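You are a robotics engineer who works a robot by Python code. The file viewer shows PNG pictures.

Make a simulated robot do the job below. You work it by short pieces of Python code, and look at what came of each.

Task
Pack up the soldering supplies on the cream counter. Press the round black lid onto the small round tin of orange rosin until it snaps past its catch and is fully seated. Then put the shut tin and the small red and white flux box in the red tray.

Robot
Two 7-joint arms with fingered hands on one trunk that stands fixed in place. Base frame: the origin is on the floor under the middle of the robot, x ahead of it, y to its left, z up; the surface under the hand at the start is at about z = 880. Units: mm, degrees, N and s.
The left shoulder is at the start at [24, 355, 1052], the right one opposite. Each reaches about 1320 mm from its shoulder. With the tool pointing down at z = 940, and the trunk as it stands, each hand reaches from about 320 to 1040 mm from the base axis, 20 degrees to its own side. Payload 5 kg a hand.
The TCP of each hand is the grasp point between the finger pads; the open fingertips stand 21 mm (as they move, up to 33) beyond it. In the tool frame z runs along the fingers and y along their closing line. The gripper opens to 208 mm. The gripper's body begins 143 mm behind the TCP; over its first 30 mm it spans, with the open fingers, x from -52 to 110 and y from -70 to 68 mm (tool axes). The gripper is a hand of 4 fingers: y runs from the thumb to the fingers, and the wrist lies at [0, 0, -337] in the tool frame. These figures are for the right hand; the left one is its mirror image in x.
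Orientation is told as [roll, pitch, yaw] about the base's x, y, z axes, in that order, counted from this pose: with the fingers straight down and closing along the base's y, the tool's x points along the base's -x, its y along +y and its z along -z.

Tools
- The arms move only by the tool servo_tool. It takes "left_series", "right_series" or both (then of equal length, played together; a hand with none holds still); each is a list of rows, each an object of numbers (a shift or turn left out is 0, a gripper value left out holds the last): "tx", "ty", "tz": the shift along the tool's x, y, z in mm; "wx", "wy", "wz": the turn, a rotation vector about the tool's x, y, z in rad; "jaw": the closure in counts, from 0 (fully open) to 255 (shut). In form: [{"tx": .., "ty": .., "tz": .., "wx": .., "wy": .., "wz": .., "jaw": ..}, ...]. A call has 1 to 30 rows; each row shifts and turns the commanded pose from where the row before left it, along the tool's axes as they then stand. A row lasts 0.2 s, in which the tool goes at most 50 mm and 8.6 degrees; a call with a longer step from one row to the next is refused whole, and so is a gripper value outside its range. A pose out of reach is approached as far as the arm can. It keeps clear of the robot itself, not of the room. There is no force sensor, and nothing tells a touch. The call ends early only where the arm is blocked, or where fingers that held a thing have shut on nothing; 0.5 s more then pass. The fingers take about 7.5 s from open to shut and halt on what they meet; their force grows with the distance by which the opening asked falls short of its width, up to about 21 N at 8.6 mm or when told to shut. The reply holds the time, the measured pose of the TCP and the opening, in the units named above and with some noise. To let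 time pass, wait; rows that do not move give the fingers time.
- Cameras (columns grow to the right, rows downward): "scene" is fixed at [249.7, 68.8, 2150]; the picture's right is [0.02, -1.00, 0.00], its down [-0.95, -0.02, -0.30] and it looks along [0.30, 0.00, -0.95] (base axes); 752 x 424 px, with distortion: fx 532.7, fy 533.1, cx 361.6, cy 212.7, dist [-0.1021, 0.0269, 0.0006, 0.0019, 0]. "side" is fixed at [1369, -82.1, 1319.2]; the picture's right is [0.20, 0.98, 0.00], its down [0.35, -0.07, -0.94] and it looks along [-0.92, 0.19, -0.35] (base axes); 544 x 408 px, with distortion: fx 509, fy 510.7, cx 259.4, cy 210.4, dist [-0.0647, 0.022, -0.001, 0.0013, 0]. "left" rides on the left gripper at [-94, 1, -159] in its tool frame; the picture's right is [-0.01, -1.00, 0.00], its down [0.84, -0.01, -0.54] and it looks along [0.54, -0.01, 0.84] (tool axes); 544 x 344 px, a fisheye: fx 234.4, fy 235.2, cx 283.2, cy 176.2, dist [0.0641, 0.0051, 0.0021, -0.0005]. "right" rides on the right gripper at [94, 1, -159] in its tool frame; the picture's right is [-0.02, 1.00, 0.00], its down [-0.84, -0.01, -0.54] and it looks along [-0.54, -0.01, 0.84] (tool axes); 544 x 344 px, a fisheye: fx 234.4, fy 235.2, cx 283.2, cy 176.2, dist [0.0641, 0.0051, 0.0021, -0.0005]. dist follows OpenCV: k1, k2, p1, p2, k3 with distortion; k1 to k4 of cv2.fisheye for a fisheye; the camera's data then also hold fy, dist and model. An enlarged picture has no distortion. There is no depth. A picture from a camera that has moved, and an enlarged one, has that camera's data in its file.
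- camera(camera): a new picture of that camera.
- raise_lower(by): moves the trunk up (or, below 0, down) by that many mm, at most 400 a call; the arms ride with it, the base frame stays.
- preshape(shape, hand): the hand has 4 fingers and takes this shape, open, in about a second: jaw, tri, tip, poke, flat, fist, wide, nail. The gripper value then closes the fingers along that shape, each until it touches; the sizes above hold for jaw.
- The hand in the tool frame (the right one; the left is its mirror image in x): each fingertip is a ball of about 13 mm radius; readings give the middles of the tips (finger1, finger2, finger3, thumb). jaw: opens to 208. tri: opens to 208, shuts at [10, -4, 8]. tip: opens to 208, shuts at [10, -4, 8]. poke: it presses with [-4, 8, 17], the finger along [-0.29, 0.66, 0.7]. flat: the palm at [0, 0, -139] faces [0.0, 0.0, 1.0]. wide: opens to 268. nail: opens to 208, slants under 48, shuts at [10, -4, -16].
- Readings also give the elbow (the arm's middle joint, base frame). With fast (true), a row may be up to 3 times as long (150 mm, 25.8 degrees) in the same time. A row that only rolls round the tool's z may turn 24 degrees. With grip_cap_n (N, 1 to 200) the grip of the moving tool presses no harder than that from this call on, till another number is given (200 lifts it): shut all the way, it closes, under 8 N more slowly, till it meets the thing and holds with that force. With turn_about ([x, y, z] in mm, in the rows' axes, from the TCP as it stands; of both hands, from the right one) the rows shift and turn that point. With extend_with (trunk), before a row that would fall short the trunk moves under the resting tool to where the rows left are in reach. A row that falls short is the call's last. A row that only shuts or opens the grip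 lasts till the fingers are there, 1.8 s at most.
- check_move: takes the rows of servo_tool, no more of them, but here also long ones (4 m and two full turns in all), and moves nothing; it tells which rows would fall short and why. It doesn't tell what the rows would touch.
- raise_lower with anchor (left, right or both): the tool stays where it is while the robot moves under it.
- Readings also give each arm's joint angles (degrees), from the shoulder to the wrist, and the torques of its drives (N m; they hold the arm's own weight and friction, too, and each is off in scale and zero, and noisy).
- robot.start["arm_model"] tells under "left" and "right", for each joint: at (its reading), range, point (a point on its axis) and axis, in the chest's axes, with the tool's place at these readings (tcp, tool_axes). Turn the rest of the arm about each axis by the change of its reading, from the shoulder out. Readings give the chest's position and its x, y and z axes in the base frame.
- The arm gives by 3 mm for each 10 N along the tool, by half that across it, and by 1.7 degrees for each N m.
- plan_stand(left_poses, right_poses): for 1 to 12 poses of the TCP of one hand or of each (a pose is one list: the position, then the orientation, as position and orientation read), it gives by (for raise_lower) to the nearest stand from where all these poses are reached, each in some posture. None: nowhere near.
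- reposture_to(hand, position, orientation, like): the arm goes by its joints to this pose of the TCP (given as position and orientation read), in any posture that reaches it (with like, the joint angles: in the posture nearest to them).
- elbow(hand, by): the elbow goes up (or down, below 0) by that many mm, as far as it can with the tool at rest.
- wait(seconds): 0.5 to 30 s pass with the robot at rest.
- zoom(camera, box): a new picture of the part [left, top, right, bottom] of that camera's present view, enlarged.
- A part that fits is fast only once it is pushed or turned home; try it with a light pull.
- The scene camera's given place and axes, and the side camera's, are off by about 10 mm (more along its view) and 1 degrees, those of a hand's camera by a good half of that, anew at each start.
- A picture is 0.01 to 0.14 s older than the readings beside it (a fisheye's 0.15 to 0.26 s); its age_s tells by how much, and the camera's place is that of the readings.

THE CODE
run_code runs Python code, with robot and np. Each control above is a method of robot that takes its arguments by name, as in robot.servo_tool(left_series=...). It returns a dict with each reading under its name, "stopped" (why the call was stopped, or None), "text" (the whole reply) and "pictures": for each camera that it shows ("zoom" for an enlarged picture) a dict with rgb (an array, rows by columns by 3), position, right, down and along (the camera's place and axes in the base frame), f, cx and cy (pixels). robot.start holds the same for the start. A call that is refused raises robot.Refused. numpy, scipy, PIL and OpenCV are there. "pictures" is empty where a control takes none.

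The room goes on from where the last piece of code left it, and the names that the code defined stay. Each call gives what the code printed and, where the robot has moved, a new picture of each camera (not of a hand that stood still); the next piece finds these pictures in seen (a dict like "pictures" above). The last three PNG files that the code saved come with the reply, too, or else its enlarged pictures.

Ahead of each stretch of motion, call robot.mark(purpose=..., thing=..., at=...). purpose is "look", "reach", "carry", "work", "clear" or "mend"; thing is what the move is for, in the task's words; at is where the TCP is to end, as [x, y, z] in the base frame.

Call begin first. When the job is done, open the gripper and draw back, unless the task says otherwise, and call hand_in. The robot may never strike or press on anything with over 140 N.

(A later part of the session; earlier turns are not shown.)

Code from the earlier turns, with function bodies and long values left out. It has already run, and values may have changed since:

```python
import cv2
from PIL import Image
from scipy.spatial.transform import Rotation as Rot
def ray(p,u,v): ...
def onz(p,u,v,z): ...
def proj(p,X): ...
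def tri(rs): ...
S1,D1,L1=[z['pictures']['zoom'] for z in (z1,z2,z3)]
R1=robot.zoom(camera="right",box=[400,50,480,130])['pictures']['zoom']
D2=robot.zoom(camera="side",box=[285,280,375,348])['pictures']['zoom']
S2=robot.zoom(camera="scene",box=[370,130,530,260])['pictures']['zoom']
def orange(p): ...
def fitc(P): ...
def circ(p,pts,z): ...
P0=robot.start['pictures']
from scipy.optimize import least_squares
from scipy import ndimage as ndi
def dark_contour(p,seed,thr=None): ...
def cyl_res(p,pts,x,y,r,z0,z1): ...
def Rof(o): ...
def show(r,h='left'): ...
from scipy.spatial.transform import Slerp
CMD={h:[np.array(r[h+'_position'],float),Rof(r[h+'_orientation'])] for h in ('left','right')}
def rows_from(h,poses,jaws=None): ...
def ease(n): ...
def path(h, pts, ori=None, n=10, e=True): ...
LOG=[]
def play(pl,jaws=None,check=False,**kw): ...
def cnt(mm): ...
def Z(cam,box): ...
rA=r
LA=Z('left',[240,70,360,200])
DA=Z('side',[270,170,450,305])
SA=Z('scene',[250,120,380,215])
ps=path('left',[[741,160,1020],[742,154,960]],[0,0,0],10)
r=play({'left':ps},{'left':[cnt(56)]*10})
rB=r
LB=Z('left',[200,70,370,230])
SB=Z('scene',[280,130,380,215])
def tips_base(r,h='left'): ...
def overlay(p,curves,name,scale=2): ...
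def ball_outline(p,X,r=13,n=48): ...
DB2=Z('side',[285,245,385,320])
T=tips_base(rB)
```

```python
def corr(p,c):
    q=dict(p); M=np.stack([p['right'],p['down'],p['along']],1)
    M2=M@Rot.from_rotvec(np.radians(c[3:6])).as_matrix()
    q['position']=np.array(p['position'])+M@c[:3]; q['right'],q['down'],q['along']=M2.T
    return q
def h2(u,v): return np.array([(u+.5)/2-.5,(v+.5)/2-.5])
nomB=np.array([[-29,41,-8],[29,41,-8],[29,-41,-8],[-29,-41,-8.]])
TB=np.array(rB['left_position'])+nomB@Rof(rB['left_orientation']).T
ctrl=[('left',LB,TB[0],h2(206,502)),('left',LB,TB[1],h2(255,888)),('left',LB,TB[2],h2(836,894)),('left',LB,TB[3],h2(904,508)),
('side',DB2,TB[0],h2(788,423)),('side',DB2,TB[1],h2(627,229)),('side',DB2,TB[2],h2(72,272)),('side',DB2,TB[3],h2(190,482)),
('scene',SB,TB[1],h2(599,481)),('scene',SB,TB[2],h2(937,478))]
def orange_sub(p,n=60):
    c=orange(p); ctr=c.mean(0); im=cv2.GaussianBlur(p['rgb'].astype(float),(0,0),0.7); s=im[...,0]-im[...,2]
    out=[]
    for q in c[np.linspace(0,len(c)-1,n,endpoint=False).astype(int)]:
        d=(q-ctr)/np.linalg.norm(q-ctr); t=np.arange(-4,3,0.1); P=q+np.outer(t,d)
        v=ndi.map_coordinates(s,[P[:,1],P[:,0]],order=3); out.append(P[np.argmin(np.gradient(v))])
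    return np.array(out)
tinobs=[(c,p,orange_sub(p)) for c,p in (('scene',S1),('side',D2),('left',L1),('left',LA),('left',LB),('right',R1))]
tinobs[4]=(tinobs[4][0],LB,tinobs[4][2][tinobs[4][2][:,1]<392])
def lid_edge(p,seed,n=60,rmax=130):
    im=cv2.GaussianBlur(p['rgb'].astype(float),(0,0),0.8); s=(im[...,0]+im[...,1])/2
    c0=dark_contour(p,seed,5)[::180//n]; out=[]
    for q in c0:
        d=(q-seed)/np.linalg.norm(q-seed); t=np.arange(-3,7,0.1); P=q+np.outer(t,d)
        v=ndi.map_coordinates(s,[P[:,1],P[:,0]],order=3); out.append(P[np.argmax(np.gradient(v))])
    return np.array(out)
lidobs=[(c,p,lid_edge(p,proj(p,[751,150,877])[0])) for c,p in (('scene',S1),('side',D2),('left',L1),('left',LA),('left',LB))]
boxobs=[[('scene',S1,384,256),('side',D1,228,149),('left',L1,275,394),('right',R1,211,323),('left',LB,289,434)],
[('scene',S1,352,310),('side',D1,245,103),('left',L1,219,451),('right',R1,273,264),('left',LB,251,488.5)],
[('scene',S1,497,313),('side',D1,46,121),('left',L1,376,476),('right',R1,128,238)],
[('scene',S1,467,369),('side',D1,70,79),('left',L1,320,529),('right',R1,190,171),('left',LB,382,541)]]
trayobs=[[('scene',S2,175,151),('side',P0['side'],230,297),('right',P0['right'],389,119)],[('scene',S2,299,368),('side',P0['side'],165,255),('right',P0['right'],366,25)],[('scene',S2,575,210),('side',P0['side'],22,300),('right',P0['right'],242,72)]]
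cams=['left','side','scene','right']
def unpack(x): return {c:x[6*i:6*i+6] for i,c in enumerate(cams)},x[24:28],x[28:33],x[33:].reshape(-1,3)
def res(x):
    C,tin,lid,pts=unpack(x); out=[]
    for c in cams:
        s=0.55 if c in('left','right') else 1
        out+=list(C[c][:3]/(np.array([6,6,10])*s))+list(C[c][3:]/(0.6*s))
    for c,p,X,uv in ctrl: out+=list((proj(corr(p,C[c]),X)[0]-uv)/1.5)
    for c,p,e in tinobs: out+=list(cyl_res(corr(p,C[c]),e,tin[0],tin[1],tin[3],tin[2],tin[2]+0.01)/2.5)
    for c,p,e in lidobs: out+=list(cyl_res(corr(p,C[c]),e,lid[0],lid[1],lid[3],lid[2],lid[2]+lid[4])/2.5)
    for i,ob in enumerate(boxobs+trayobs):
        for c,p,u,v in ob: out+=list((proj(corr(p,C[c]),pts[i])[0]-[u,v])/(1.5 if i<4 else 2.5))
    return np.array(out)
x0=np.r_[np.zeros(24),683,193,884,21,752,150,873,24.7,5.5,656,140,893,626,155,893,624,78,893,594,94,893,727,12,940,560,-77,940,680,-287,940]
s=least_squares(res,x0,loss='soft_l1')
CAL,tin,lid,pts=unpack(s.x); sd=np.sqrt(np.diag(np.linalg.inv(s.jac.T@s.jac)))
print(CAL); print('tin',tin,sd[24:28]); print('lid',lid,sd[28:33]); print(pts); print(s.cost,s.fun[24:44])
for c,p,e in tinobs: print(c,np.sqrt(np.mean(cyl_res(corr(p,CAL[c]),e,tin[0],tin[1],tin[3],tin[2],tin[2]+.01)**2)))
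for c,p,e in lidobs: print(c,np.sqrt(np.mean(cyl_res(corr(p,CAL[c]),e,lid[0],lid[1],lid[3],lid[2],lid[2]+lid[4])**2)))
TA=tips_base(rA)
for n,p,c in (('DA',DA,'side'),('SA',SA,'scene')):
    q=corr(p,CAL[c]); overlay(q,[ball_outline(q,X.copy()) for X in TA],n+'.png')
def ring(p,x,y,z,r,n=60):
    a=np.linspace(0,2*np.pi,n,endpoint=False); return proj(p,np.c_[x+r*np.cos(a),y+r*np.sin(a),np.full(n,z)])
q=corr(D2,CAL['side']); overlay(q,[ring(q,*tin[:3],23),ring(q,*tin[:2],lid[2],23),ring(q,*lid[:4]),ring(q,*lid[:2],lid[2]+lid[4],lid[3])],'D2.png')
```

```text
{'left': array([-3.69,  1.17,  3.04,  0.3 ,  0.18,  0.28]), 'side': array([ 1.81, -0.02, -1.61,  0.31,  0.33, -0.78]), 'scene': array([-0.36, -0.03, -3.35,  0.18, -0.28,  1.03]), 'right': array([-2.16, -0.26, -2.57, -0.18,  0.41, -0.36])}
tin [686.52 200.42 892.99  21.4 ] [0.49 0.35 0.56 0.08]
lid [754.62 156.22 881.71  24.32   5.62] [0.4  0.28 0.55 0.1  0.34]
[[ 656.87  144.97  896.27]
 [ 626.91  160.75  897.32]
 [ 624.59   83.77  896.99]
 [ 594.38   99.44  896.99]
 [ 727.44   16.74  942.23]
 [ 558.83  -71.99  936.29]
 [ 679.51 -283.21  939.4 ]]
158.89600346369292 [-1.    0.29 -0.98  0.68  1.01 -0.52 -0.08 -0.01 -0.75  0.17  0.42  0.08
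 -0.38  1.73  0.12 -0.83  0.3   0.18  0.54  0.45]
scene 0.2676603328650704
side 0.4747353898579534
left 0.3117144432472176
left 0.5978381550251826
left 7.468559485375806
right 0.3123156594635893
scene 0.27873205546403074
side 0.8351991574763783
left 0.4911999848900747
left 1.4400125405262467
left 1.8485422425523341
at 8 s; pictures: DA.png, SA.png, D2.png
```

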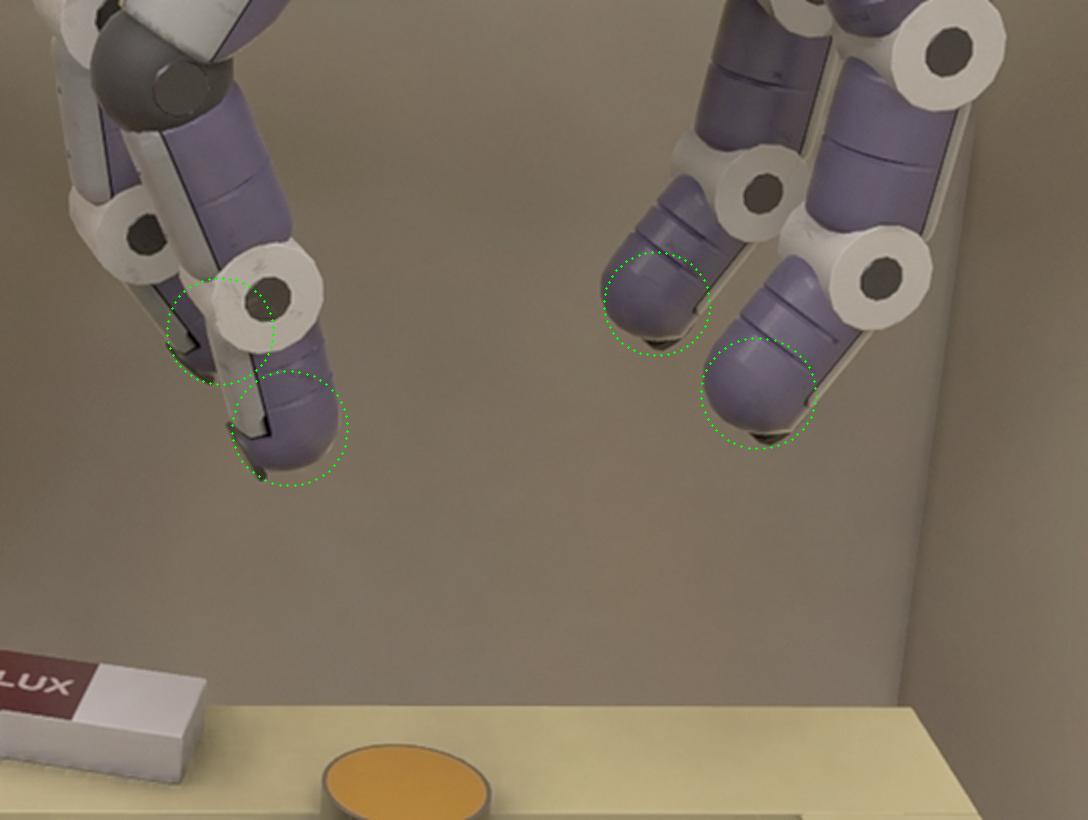

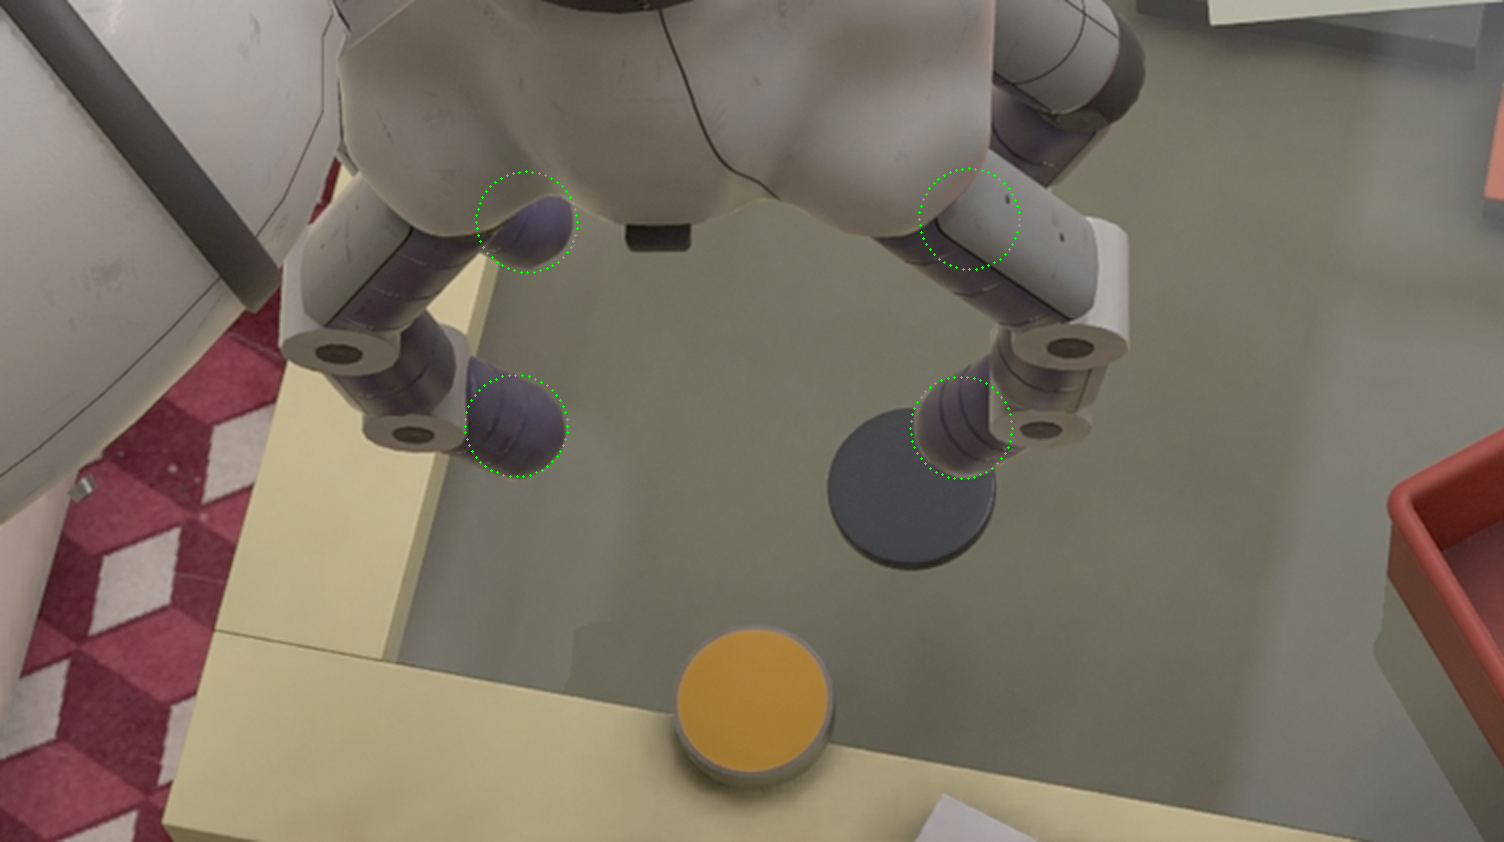

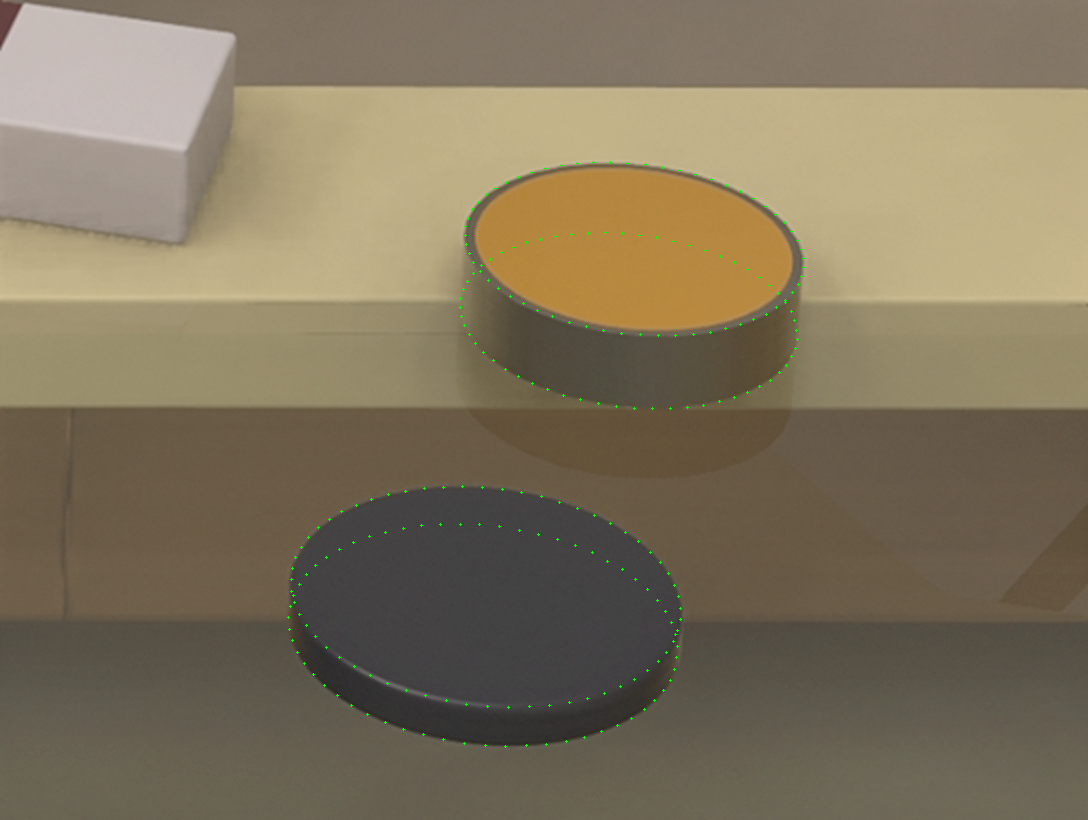

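```python
def orange(p):
    im=cv2.GaussianBlur(p['rgb'],(0,0),1.0); hsv=cv2.cvtColor(im,cv2.COLOR_RGB2HSV)
    m=((hsv[...,0]>8)&(hsv[...,0]<21)&(hsv[...,1]>175)&(hsv[...,2]>60)).astype(np.uint8)
    cs,_=cv2.findContours(m,cv2.RETR_EXTERNAL,cv2.CHAIN_APPROX_NONE)
    g=proj(p,[686,198,890])[0]
    cs=[c for c in cs if cv2.contourArea(c)>500]
    return min(cs,key=lambda c:np.linalg.norm(c[:,0].mean(0)-g))[:,0].astype(float)
e=orange_sub(LB); tinobs[4]=('left',LB,e[e[:,1]<392])
tinobs[3]=('left',LA,orange_sub(LA))
ctrl+=[('side',DA,TA[0],h2(758,382)),('side',DA,TA[1],h2(653,292)),('side',DA,TA[3],h2(284,417)),('scene',SA,TA[1],h2(516,426)),('scene',SA,TA[2],h2(963,426))]
s=least_squares(res,s.x,loss='soft_l1')
CAL,tin,lid,pts=unpack(s.x); sd=np.sqrt(np.diag(np.linalg.inv(s.jac.T@s.jac)))
print(CAL); print('tin',tin,sd[24:28]); print('lid',lid,sd[28:33]); print(pts); print(s.cost,s.fun[24:54])
for c,p,e in tinobs: print(c,np.sqrt(np.mean(cyl_res(corr(p,CAL[c]),e,tin[0],tin[1],tin[3],tin[2],tin[2]+.01)**2)),circ(corr(p,CAL[c]),e,tin[2]))
for c,p,e in lidobs:
    q=corr(p,CAL[c]); f=least_squares(lambda a:cyl_res(q,e,a[0],a[1],a[2],lid[2],lid[2]+lid[4]),[754,156,24.4],loss='soft_l1')
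    print(c,np.sqrt(np.mean(cyl_res(q,e,lid[0],lid[1],lid[3],lid[2],lid[2]+lid[4])**2)),f.x)
overlay(LB,[tinobs[4][2],lidobs[4][2]],'LB.png')
```

```text
{'left': array([-2.94,  2.1 ,  1.64,  0.52, -0.04,  0.42]), 'side': array([ 2.18, -4.33, -1.85, -0.04,  0.35, -0.47]), 'scene': array([-2.74,  1.2 , -5.88,  0.22, -0.17,  1.11]), 'right': array([-2.52, -0.43, -3.51, -0.1 ,  0.24, -0.25])}
tin [686.96 200.37 891.33  21.54] [0.46 0.3  0.58 0.08]
lid [755.03 156.01 880.89  24.49   5.21] [0.39 0.27 0.6  0.1  0.34]
[[ 656.94  145.02  894.97]
 [ 626.95  160.89  895.81]
 [ 624.46   83.71  895.65]
 [ 594.18   99.54  895.5 ]
 [ 727.28   16.3   941.91]
 [ 558.16  -72.31  935.79]
 [ 678.23 -283.96  940.66]]
57.87844461743958 [-0.48  0.44 -0.21  0.03  0.46 -1.55 -1.7  -0.59 -1.29 -2.29 -0.27 -2.7
 -0.82  0.17 -0.09 -1.98  0.26  0.07  0.29  0.2  -0.76  2.16  0.31  2.18
  1.17  3.23  0.23 -0.16 -0.72  0.32]
scene 0.22426606392857296 [686.96 200.31  21.47   0.03]
side 0.28924435484603633 [686.89 200.35  21.45   0.09]
left 0.24727009915419682 [686.96 200.22  21.58   0.04]
left 1.3024508675216928 [686.77 201.09  21.55   0.04]
left 1.1143747771907255 [687.28 199.84  21.5    0.05]
right 0.18207764729989337 [687.03 200.29  21.58   0.03]
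scene 0.24993171717538995 [754.93 156.13  24.48]
side 0.8650939352084818 [755.01 155.95  24.45]
left 0.6934371493950452 [755.22 155.74  24.63]
left 1.560847017386012 [754.79 156.7   24.54]
left 1.1423796787366758 [755.24 155.53  24.47]
at 8 s; pictures: LB.png
```

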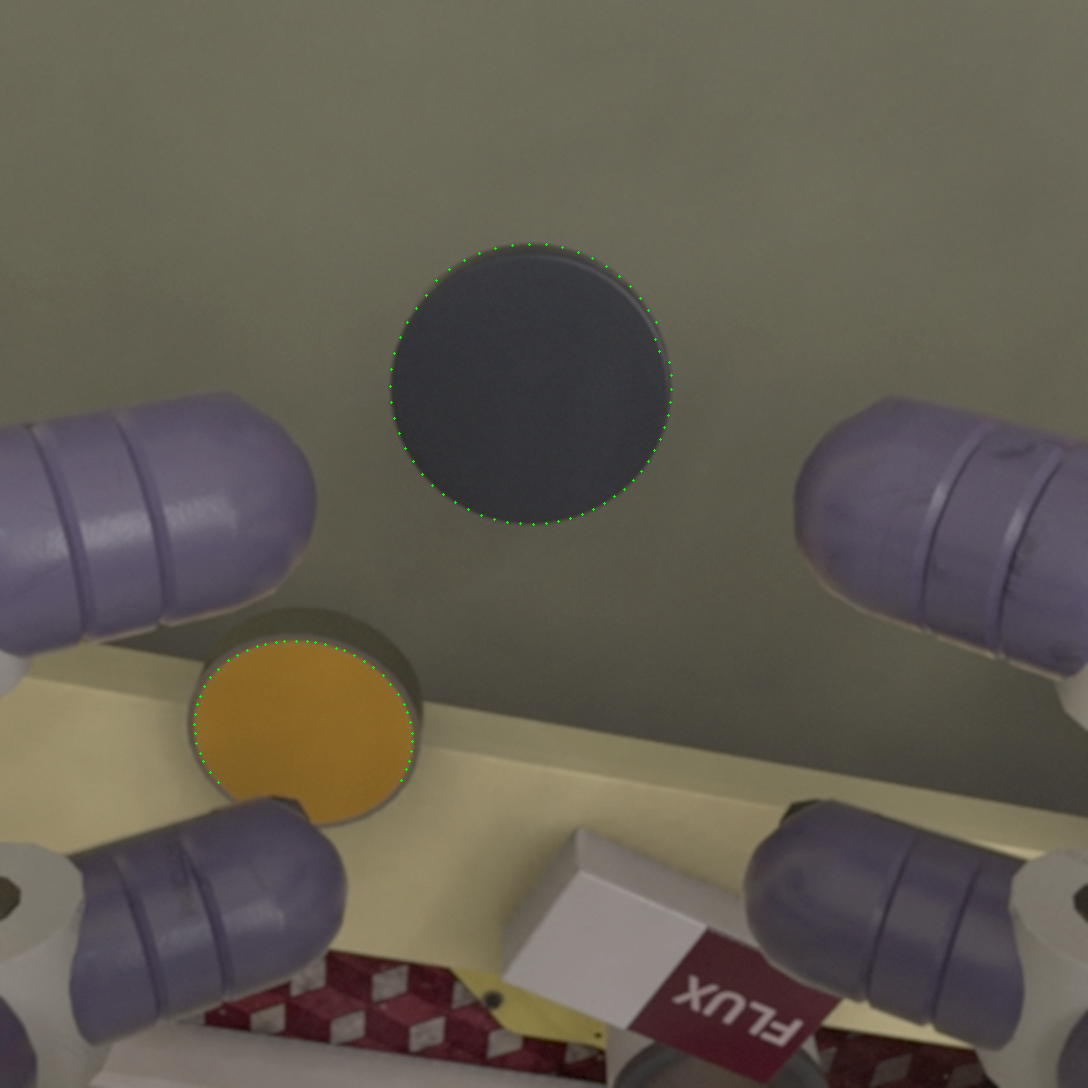

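```python
robot.mark(purpose="reach",thing="round black lid",at=[784,156,880])
ps=path('left',[[784,156.3,935],[784.5,156.3,888]],[0,0,0],9)
r=play({'left':ps},{'left':[cnt(48)]*9}); show(r); rC=r
LC=Z('left',[215,110,355,250]); DC=Z('side',[280,295,380,370]); SC=Z('scene',[280,140,390,215])
T=tips_base(r); print(T)
for n,p,c in (('LC',LC,'left'),('DC',DC,'side'),('SC',SC,'scene')):
    q=corr(p,CAL[c]); overlay(q,[ball_outline(q,X.copy()) for X in T]+[ring(q,*lid[:4])],n+'.png')
```

```text
t 10.5 stopped None
  left position [784.8, 155.6, 887.5]
  left orientation [0.0, -0.1, 0.2]
  left finger_gap 47.9
  left shape nail
  left fingertips [[-29.0, 37.2, -16.2], [29.1, 35.5, -15.5], [28.9, -36.3, -15.5], [-30.0, -36.9, -14.9]]
  left joint angles [116.3, 21.3, -110.0, 78.8, -64.9, 85.2, -37.6]
  left joint torques [60.83, 2.43, 29.39, -15.92, 0.09, 0.03, -0.54]
  left elbow [471.1, 511.9, 1245.0]
[[813.64 192.9  903.75]
 [755.55 191.   902.95]
 [756.   119.2  902.95]
 [814.9  118.8  902.45]]
at 10 s; pictures: scene, left, side, LC.png, DC.png, SC.png
```

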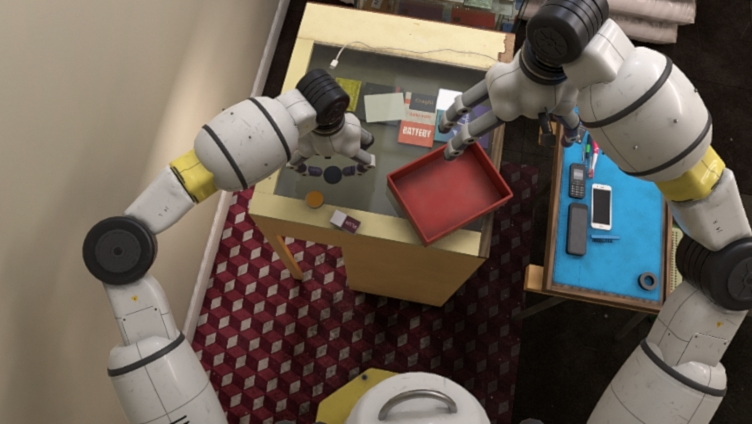

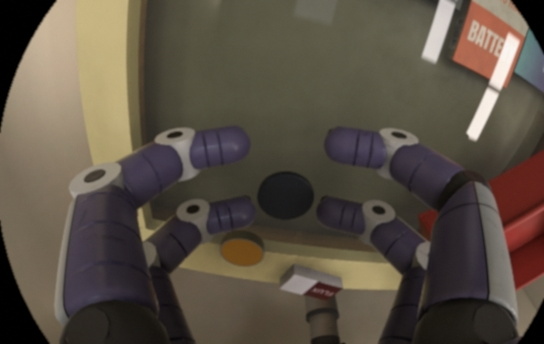

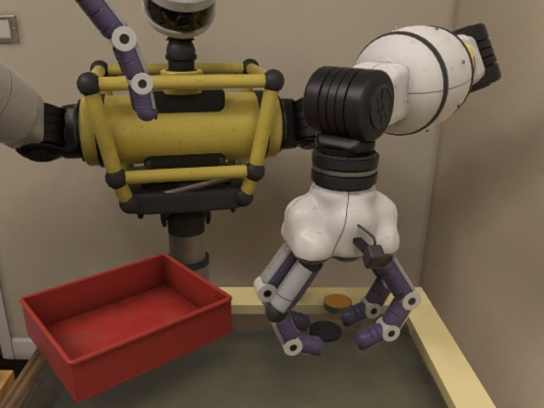

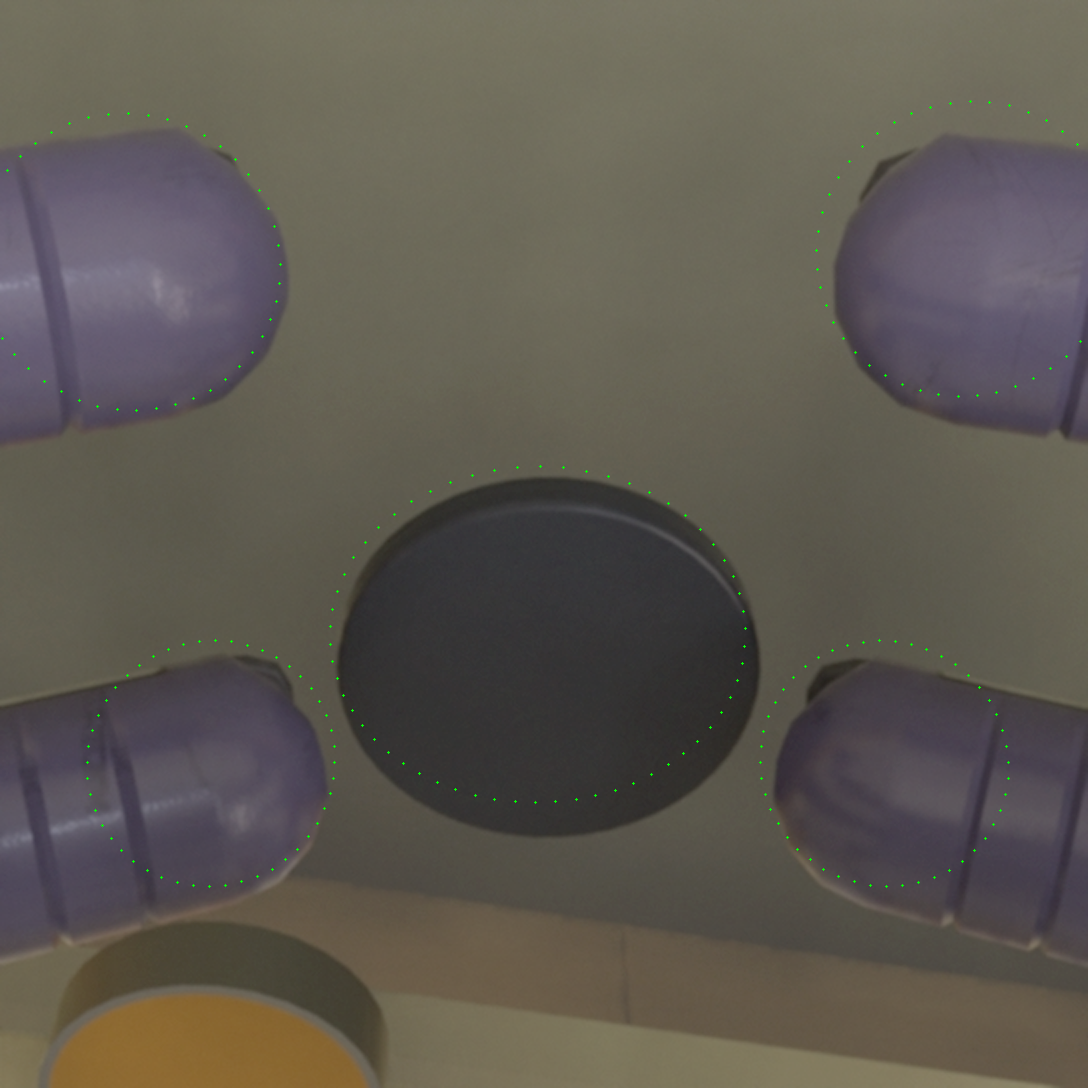

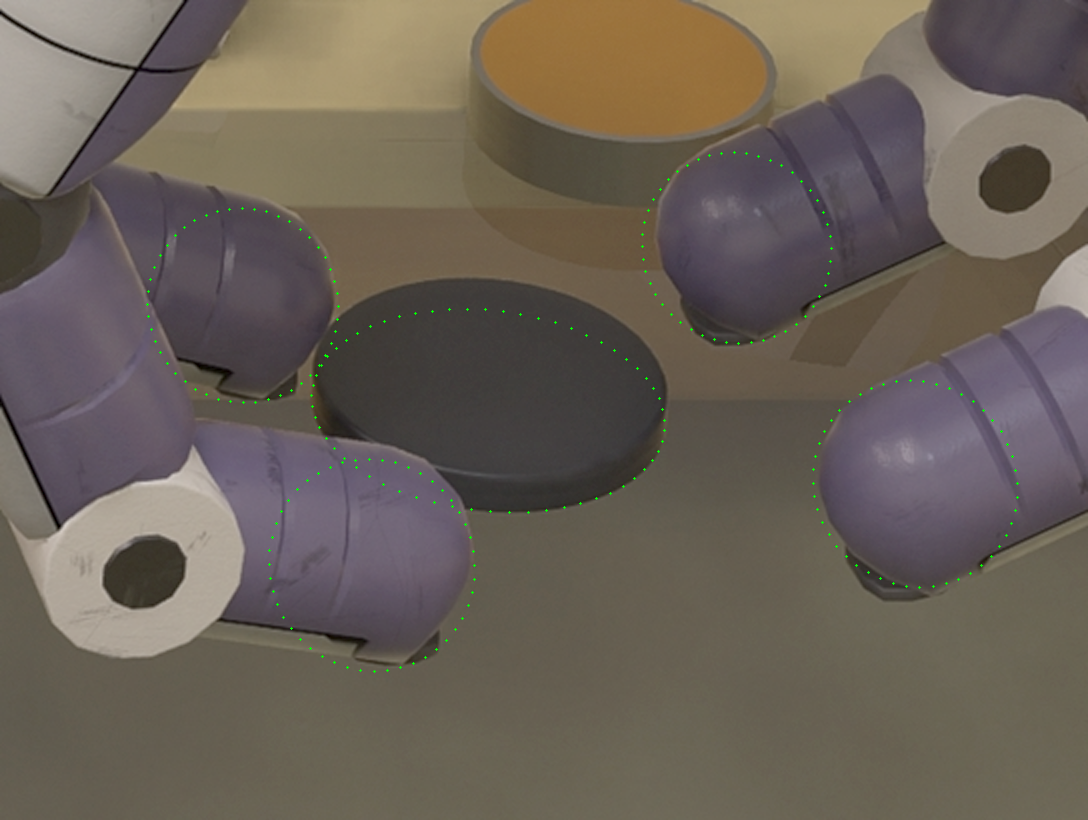

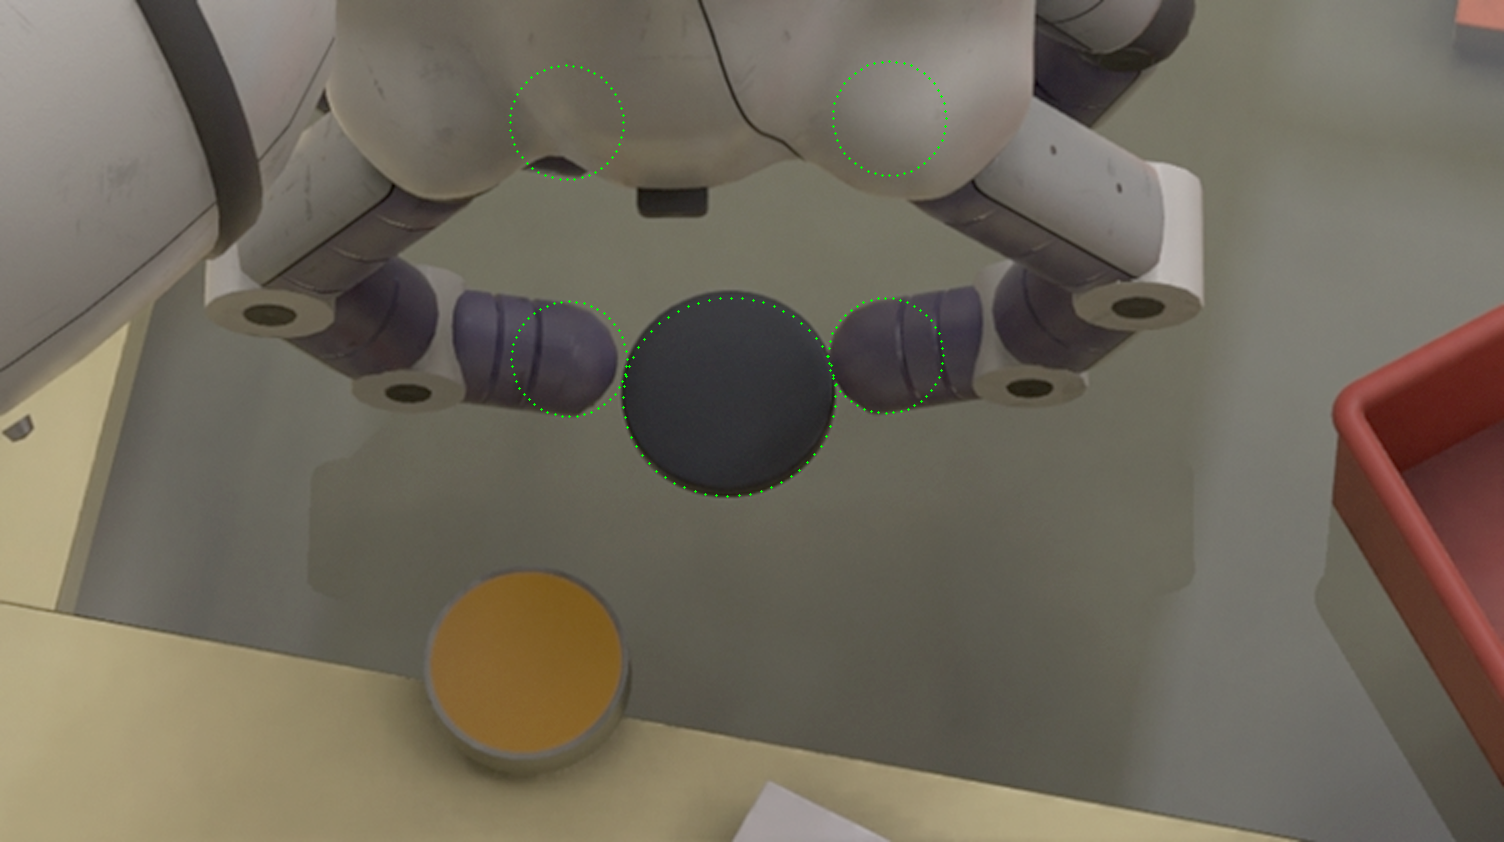

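```python
ps=path('left',[[783.8,156.5,878.7]],[0,0,0],4)
ps+= [ps[-1]]*2
r=play({'left':ps},{'left':[None]*4+[cnt(30)]*2},grip_cap_n=5); show(r); rD=r
def views(r,lb=[215,110,355,250],db=[280,295,380,370],sb=[280,140,390,215],rings=(),tips=False):
    V={}
    for n,c,b in (('L','left',lb),('D','side',db),('S','scene',sb)):
        if b is None: continue
        q=corr(Z(c,b),CAL[c]); V[n]=q
        overlay(q,([ball_outline(q,X.copy()) for X in tips_base(r)] if tips else [])+[ring(q,*g,n=36) for g in rings],n+'.png')
    return V
VD=views(r,rings=[lid[:4]])
```

```text
t 16.7 stopped None
  left position [783.9, 155.3, 878.2]
  left orientation [-0.1, -0.1, 0.2]
  left finger_gap 36.2
  left shape nail
  left fingertips [[-28.8, 24.8, -17.7], [29.2, 33.0, -14.9], [29.2, -34.3, -16.1], [-29.2, -29.7, -17.2]]
  left joint angles [115.8, 21.5, -110.1, 79.4, -65.3, 84.6, -37.2]
  left joint torques [59.9, 1.12, 29.96, -15.37, 0.24, 0.11, -0.33]
  left elbow [474.4, 509.5, 1244.4]
at 18 s; pictures: scene, left, side, L.png, D.png, S.png
```

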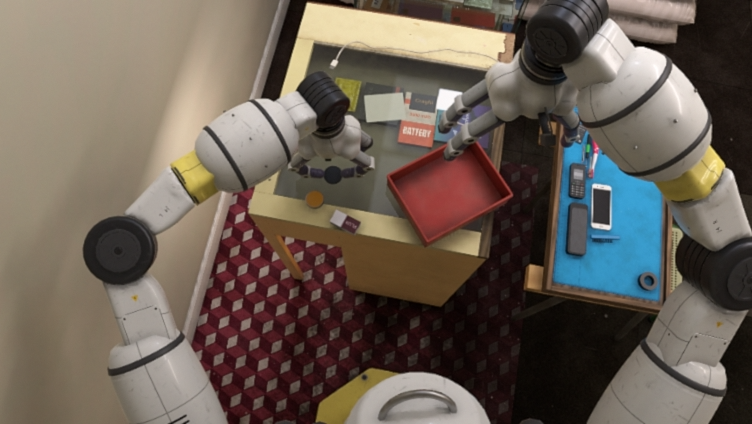

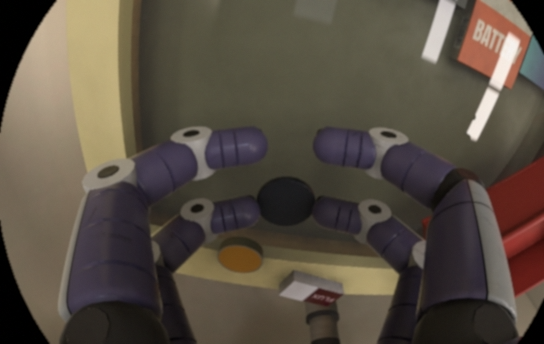

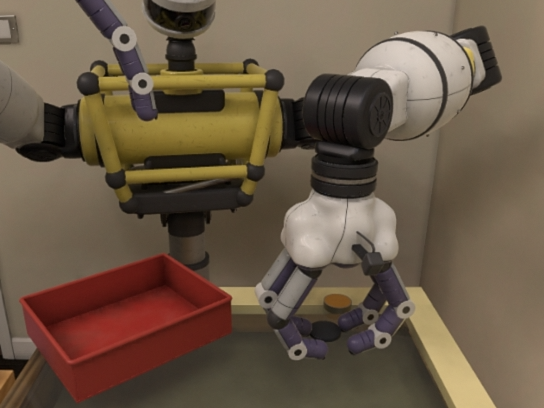

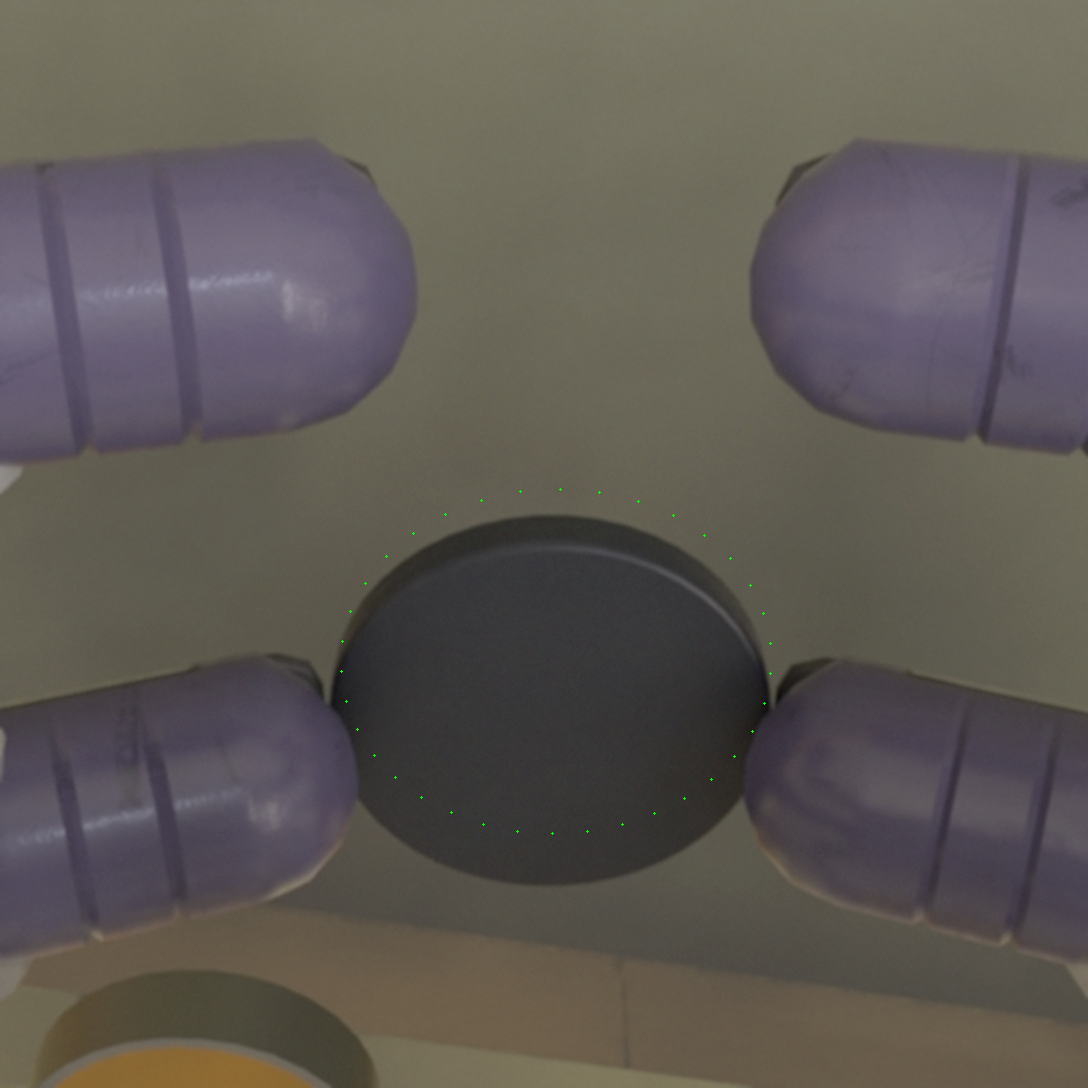

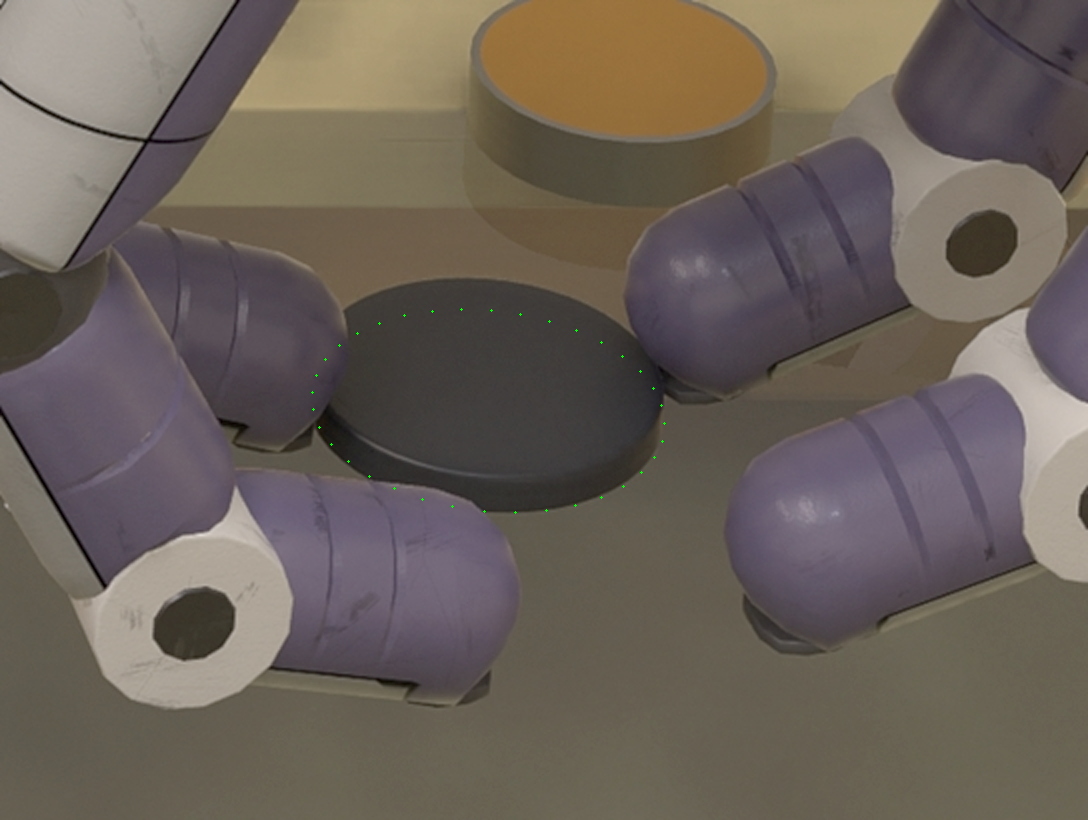

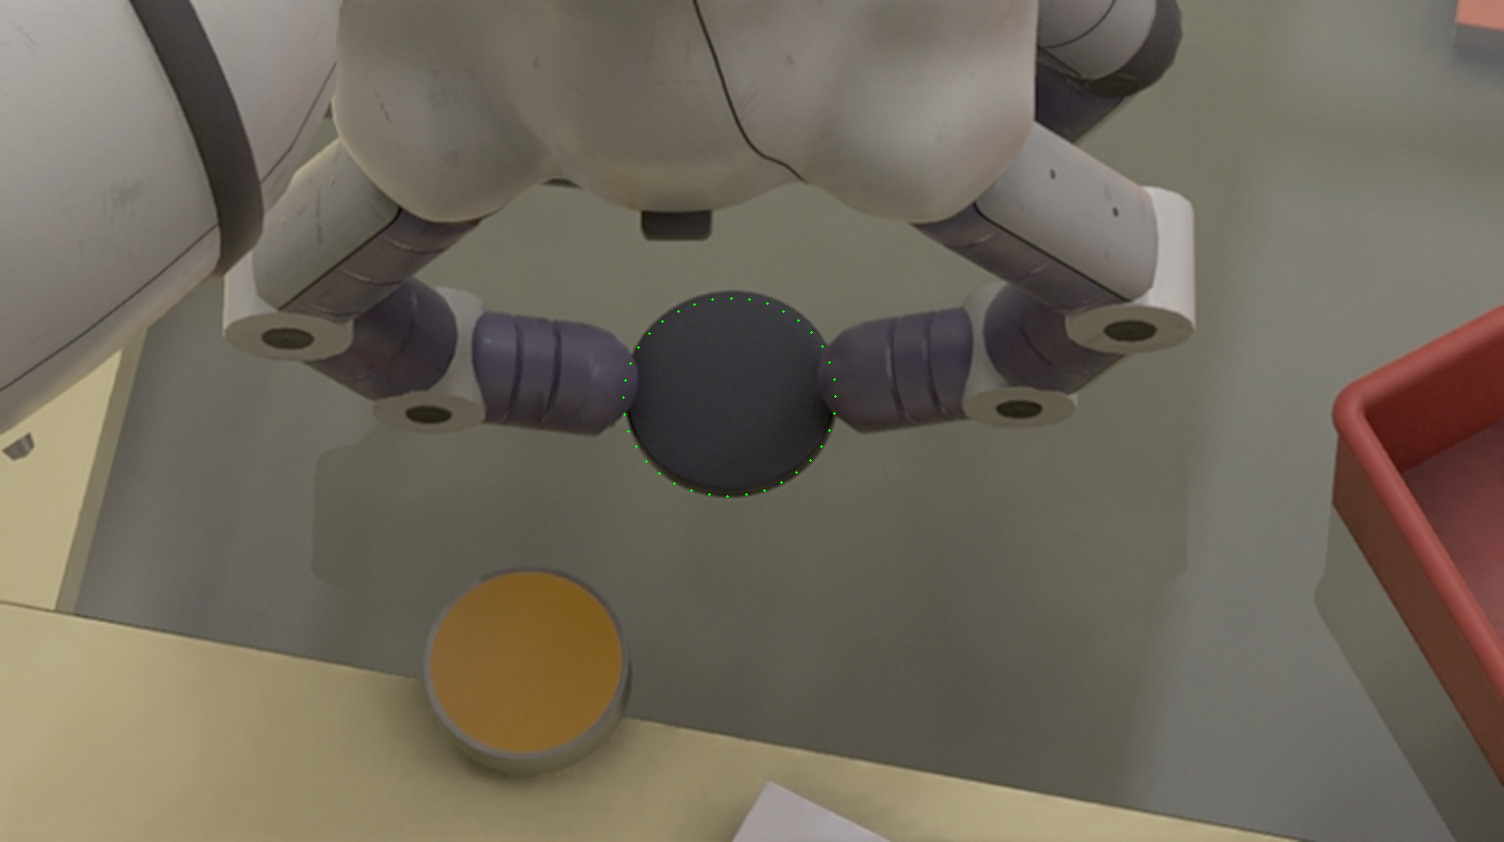

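```python
robot.mark(purpose="carry",thing="round black lid",at=[716,200.5,889])
ps=path('left',[[783.8,156.5,899]],[0,0,0],5)
r=play({'left':ps}); show(r); rE=r
VE=views(r,db=[280,280,380,355],rings=[(lid[0],lid[1],lid[2]+20.3,lid[3])])
```

```text
t 20.2 stopped None
  left position [783.0, 154.8, 899.2]
  left orientation [0.0, -0.2, 0.2]
  left finger_gap 36.1
  left shape nail
  left fingertips [[-28.8, 24.8, -17.7], [29.2, 33.0, -14.9], [28.6, -34.8, -15.0], [-29.2, -29.7, -17.2]]
  left joint angles [116.7, 21.3, -109.4, 78.7, -64.8, 86.0, -37.5]
  left joint torques [60.74, 1.24, 30.2, -15.94, 0.24, 0.12, -0.4]
  left elbow [467.6, 506.6, 1249.1]
at 22 s; pictures: scene, left, side, L.png, D.png, S.png
```

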